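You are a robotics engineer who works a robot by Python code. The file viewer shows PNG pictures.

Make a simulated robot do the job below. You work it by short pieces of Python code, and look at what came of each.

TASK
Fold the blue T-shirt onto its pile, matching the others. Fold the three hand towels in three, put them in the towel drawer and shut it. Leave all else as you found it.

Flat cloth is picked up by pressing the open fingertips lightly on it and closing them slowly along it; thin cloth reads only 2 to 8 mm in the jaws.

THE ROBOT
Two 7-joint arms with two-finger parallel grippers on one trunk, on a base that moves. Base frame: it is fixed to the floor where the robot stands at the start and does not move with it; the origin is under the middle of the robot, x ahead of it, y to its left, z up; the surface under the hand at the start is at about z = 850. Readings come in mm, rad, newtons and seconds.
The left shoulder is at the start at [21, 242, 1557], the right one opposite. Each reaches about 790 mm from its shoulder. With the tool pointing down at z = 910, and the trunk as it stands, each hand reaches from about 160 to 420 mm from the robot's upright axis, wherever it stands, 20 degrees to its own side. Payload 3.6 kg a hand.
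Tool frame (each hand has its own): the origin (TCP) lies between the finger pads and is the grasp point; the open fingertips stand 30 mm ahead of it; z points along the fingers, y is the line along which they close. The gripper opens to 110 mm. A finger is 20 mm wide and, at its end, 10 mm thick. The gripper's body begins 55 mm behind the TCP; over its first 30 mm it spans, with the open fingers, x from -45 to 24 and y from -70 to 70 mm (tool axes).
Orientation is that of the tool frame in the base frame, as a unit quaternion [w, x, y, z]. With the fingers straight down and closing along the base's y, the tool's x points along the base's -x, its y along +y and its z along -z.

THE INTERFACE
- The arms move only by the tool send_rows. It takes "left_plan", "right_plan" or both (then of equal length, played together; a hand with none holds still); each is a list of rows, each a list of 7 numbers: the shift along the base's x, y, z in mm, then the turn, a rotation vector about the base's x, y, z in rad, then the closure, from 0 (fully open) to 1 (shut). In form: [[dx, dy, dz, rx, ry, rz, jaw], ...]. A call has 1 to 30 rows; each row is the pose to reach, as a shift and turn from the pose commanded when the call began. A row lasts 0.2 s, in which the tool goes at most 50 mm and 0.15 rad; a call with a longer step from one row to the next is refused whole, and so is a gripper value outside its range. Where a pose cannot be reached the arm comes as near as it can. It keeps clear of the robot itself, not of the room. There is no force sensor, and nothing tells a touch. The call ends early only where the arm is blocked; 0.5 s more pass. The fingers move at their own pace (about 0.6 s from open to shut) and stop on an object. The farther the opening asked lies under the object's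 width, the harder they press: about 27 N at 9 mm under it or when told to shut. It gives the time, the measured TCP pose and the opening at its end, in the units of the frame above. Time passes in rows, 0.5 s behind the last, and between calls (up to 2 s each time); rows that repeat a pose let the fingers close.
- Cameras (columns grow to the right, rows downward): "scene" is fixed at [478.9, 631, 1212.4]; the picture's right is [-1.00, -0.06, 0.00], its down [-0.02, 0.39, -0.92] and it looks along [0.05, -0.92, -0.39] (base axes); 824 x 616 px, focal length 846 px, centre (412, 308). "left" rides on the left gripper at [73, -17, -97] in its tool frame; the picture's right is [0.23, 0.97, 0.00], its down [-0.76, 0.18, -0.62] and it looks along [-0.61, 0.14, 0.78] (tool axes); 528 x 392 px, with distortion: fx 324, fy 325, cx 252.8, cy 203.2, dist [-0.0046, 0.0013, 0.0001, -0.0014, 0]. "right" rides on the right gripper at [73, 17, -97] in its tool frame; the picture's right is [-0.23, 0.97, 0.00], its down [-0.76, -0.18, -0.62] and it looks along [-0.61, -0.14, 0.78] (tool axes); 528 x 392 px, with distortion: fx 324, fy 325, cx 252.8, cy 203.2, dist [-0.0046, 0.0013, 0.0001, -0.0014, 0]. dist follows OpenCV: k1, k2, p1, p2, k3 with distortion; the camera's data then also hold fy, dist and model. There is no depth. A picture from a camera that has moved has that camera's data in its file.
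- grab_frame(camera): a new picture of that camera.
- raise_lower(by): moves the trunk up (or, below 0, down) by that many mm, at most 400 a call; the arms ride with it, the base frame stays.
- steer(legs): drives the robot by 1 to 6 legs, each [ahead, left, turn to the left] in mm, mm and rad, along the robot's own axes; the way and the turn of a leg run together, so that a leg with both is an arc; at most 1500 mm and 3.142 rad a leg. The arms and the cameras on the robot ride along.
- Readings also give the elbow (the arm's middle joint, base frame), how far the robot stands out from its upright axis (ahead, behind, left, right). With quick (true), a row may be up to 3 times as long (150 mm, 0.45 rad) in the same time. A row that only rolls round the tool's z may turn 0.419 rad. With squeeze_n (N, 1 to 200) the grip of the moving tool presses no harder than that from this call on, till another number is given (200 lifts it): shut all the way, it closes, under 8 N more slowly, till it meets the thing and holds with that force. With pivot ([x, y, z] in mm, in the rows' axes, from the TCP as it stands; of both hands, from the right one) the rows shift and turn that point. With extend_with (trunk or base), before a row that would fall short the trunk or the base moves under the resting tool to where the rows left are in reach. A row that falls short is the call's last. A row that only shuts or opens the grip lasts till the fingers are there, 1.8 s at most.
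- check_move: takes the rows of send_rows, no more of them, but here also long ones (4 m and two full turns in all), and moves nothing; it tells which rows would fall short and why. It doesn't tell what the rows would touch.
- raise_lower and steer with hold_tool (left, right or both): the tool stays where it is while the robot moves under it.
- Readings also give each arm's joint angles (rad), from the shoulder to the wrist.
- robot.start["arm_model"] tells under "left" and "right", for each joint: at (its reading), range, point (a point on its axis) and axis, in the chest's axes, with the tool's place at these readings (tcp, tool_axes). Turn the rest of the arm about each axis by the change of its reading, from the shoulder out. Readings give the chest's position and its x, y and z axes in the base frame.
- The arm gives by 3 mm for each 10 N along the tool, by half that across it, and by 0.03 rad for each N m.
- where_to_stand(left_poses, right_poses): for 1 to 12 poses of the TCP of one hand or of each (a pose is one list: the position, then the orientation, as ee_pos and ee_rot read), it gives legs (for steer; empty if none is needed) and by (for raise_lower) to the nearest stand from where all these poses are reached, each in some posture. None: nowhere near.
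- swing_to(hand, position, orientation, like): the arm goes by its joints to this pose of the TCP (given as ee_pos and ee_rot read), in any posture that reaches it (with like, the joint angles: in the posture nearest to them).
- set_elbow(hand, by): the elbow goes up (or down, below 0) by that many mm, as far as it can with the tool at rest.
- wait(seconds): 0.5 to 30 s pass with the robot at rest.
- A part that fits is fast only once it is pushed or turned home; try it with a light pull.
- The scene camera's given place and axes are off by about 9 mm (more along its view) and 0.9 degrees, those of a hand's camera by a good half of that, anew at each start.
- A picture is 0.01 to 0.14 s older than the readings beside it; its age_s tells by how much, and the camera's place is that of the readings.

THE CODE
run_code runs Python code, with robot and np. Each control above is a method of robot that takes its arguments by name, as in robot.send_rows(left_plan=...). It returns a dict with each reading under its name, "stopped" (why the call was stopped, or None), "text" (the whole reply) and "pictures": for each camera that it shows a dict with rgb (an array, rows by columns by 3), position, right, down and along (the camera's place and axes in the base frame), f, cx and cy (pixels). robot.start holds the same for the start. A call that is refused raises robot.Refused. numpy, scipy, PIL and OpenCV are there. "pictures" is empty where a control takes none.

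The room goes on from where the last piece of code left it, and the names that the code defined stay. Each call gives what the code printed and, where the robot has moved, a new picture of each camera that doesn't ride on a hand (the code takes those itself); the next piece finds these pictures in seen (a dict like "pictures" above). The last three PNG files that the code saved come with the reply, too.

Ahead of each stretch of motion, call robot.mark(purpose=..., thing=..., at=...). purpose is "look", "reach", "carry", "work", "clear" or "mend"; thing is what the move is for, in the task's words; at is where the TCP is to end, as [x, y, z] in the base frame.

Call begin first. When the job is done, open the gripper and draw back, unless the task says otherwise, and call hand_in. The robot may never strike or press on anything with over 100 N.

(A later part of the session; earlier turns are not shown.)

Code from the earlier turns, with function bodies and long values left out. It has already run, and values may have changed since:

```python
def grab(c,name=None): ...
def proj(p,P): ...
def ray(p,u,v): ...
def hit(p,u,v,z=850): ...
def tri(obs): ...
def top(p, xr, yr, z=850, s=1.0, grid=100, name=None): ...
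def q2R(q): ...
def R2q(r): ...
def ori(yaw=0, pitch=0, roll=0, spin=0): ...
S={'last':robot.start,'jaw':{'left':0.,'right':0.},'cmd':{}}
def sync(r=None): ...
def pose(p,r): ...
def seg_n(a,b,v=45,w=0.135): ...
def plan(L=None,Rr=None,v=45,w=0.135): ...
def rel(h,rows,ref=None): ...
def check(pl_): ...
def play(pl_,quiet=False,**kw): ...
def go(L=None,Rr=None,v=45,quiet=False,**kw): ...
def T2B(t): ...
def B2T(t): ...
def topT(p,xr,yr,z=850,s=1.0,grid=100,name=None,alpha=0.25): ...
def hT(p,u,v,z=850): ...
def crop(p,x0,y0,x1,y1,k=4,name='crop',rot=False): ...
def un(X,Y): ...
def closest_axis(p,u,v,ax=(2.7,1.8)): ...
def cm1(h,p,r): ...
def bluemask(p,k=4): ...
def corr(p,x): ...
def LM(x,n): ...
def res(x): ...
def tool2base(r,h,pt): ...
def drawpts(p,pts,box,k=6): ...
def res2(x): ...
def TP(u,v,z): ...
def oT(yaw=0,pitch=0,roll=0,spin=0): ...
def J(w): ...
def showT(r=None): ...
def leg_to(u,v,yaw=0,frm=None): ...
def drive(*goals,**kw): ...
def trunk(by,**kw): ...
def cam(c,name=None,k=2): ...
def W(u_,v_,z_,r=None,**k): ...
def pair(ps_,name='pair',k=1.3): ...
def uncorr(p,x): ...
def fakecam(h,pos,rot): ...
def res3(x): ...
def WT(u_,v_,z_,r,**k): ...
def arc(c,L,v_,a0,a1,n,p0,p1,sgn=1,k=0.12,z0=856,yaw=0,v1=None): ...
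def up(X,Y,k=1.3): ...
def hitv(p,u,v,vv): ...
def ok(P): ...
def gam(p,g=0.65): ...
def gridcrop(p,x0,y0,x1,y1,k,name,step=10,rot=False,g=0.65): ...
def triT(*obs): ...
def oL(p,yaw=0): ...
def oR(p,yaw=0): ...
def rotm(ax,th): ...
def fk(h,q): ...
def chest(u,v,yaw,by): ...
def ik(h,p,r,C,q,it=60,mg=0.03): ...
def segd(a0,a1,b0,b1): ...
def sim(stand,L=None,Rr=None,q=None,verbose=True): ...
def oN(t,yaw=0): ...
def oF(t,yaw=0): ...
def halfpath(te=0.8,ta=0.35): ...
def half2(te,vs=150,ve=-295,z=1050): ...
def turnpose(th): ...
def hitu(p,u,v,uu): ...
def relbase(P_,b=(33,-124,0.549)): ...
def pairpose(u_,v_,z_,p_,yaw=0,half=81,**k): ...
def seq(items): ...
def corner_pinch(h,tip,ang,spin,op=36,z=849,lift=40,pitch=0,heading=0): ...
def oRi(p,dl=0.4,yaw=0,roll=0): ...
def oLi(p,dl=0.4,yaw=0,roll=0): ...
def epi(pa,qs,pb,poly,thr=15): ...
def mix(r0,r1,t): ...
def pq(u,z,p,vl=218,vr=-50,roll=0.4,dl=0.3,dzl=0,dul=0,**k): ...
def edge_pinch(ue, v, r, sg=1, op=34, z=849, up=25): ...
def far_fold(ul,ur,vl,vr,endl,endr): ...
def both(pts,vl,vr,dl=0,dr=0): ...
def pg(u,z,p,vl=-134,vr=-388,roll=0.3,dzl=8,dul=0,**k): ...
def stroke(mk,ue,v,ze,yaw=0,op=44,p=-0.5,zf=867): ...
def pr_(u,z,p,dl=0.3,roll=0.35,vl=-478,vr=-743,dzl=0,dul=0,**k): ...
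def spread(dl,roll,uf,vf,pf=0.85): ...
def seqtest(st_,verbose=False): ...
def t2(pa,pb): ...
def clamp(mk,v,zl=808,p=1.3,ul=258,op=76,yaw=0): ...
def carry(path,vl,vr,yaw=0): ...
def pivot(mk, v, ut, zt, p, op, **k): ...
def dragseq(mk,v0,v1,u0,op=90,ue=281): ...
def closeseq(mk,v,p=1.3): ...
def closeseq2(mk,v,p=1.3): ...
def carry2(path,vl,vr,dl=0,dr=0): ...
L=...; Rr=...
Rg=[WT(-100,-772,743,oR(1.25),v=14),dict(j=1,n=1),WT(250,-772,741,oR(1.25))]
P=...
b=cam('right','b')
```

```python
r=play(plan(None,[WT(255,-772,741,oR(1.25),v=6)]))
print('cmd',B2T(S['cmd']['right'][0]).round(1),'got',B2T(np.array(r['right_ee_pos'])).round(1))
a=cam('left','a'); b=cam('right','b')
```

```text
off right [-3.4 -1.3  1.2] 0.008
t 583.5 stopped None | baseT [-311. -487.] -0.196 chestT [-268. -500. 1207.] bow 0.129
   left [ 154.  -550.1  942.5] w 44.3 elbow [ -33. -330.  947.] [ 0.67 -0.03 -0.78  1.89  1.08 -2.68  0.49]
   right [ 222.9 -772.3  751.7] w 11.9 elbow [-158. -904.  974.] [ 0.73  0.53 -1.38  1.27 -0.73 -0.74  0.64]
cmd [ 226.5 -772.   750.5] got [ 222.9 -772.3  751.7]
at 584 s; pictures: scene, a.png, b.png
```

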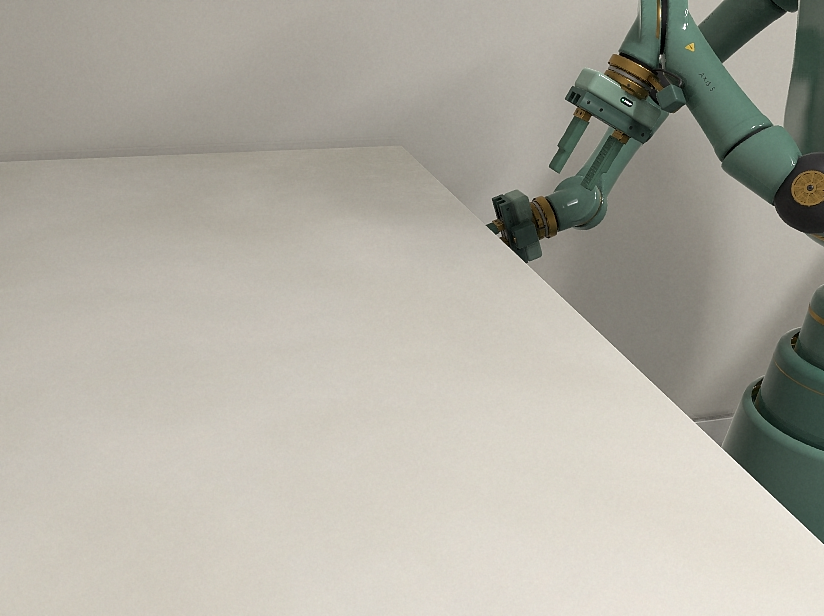

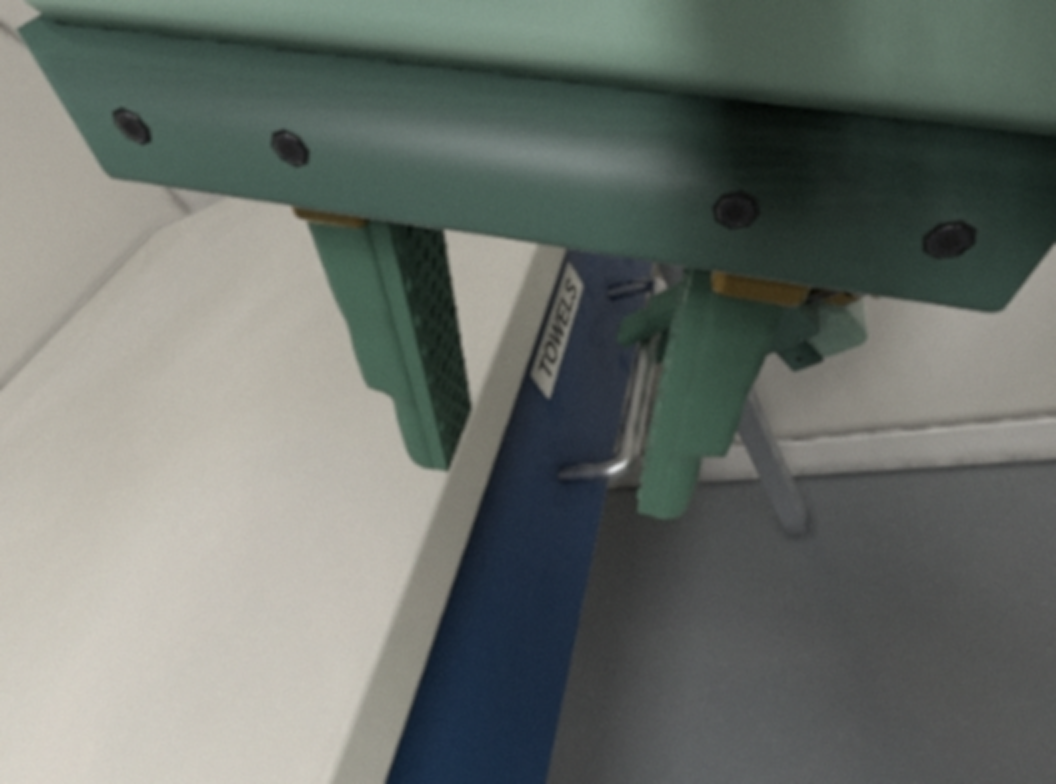

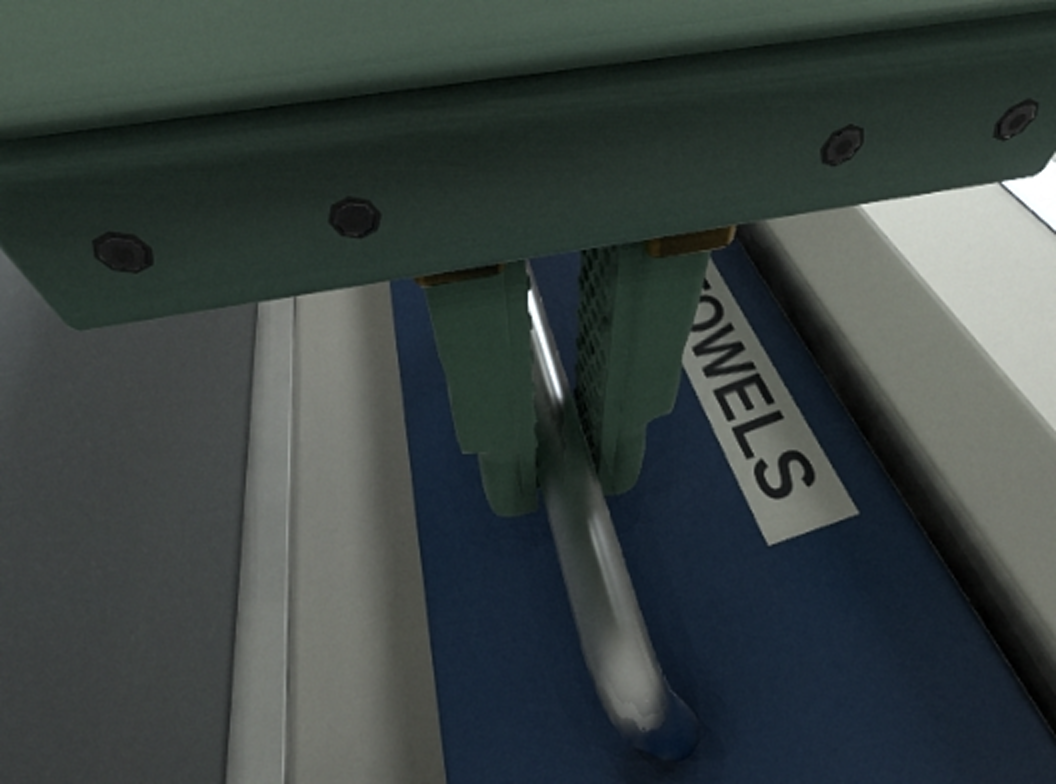

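```python
Rr=[WT(252,-772,742,oR(1.25),j=J(34),n=2),WT(205,-772,758,oR(1.25),v=20),WT(150,-780,810,oR(1.2),j=J(70)),WT(130,-790,900,oR(1.1),j=0)]
L=[{},{},WT(150,-545,920,oL(0.5),j=J(75)),WT(135,-540,925,oL(0.5),j=0)]
P=plan(L,Rr);o=ok(P);print(o)
if o[0]:
    robot.mark(purpose='clear',thing='towel drawer',at=[float(x) for x in Rr[-1]['p']])
    play(P)
a=cam('left','a'); b=cam('right','b')
```

```text
(True, 'every row is in reach')
t 586.0 stopped None | baseT [-311. -488.] -0.196 chestT [-266. -499. 1207.] bow 0.131
   left [ 120.9 -540.4  951.5] w 109.6 elbow [ -91. -360.  926.] [ 0.48 -0.17 -0.69  2.02  0.96 -2.86  0.42]
   right [ 103.3 -788.6  913.5] w 109.6 elbow [ -233. -1016.  1067.] [ 0.78  1.06 -1.33  2.26  0.08 -1.18  0.21]
at 586 s; pictures: scene, a.png, b.png
```

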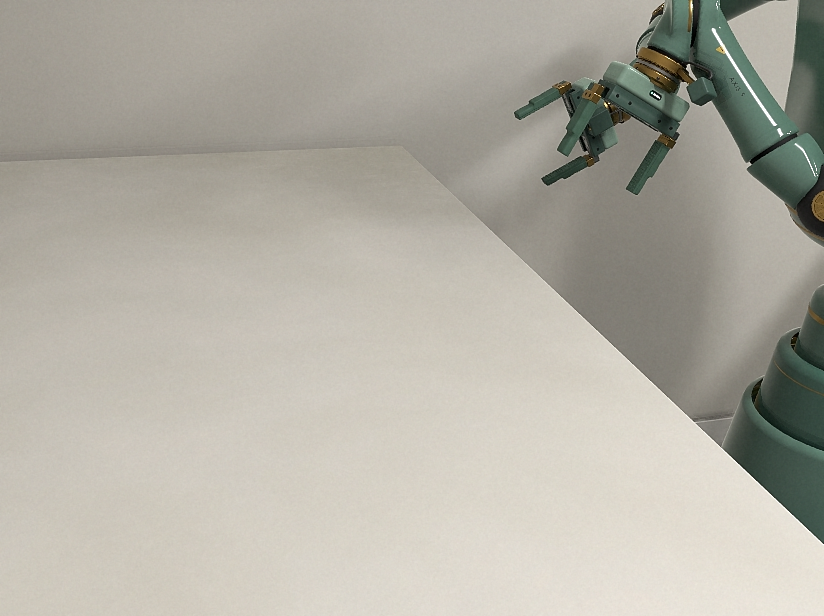

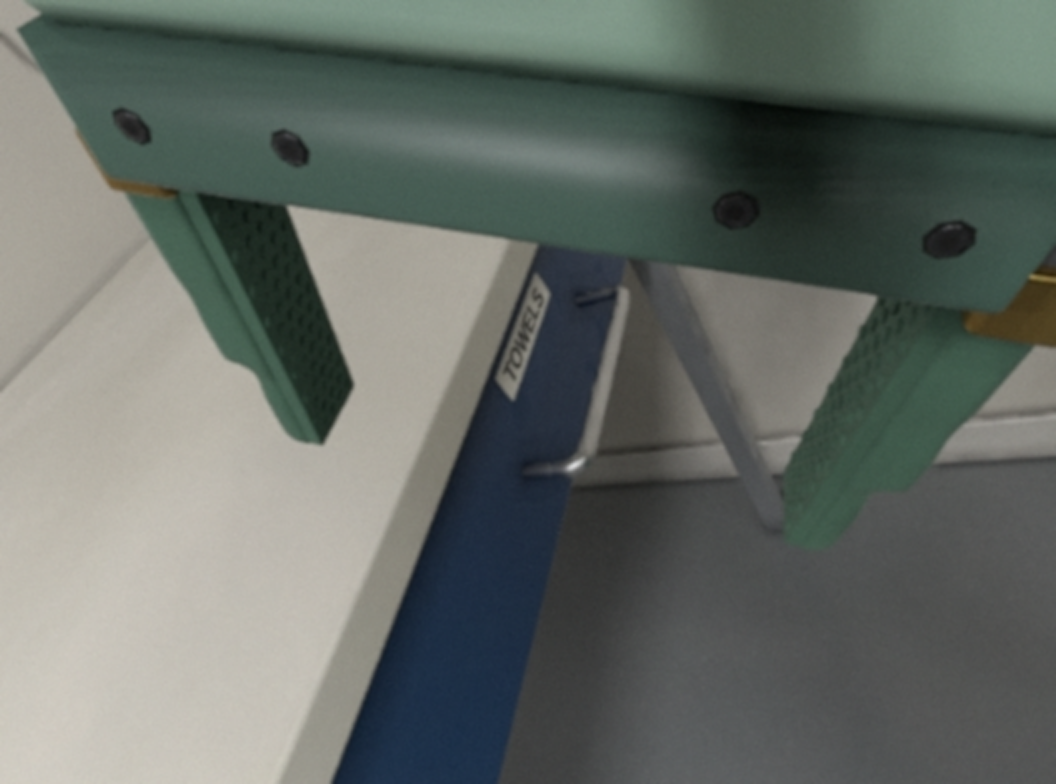

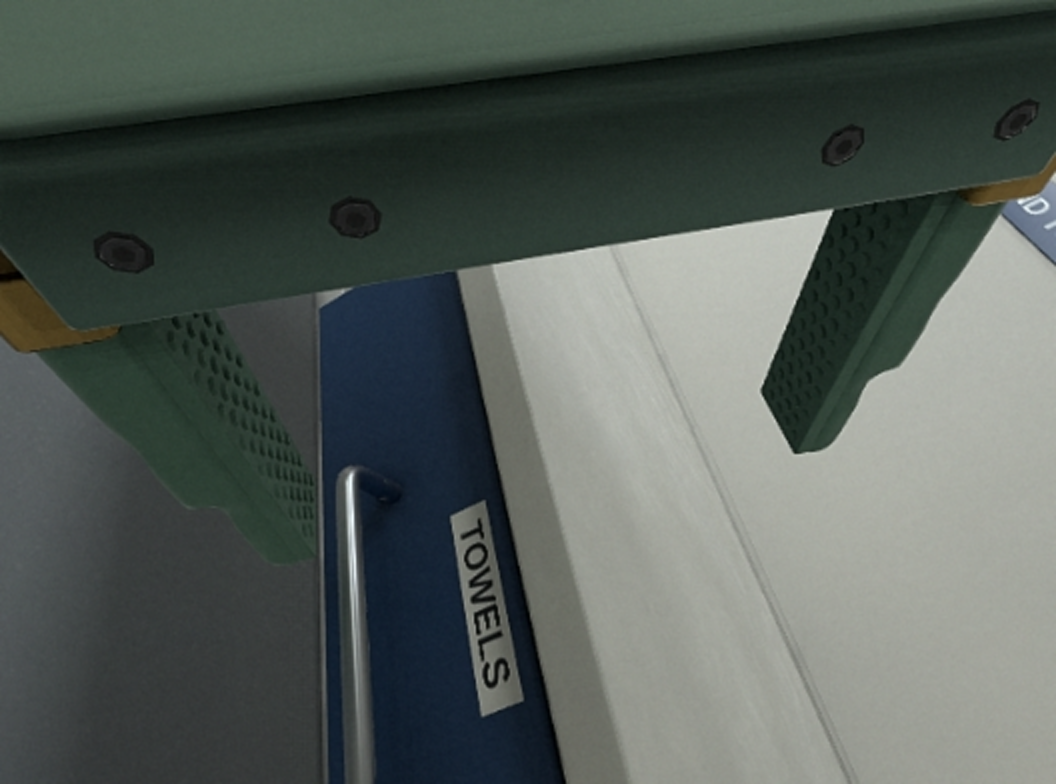

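```python
print('left bend',triT((a,*un(582,461)),(b,*un(349,476))),'left foot',triT((a,*un(526,471)),(b,*un(392,491))))
```

```text
left bend (array([ 239., -668.,  744.]), [[0.9, 0.5], [1.1, 0.2]]) left foot (array([ 277., -663.,  744.]), [[0.2, 0.1], [0.3, 0.0]])
at 586 s; pictures: none, as the robot has not moved
```

Request:
hand_in()

```text
Handed in.
```

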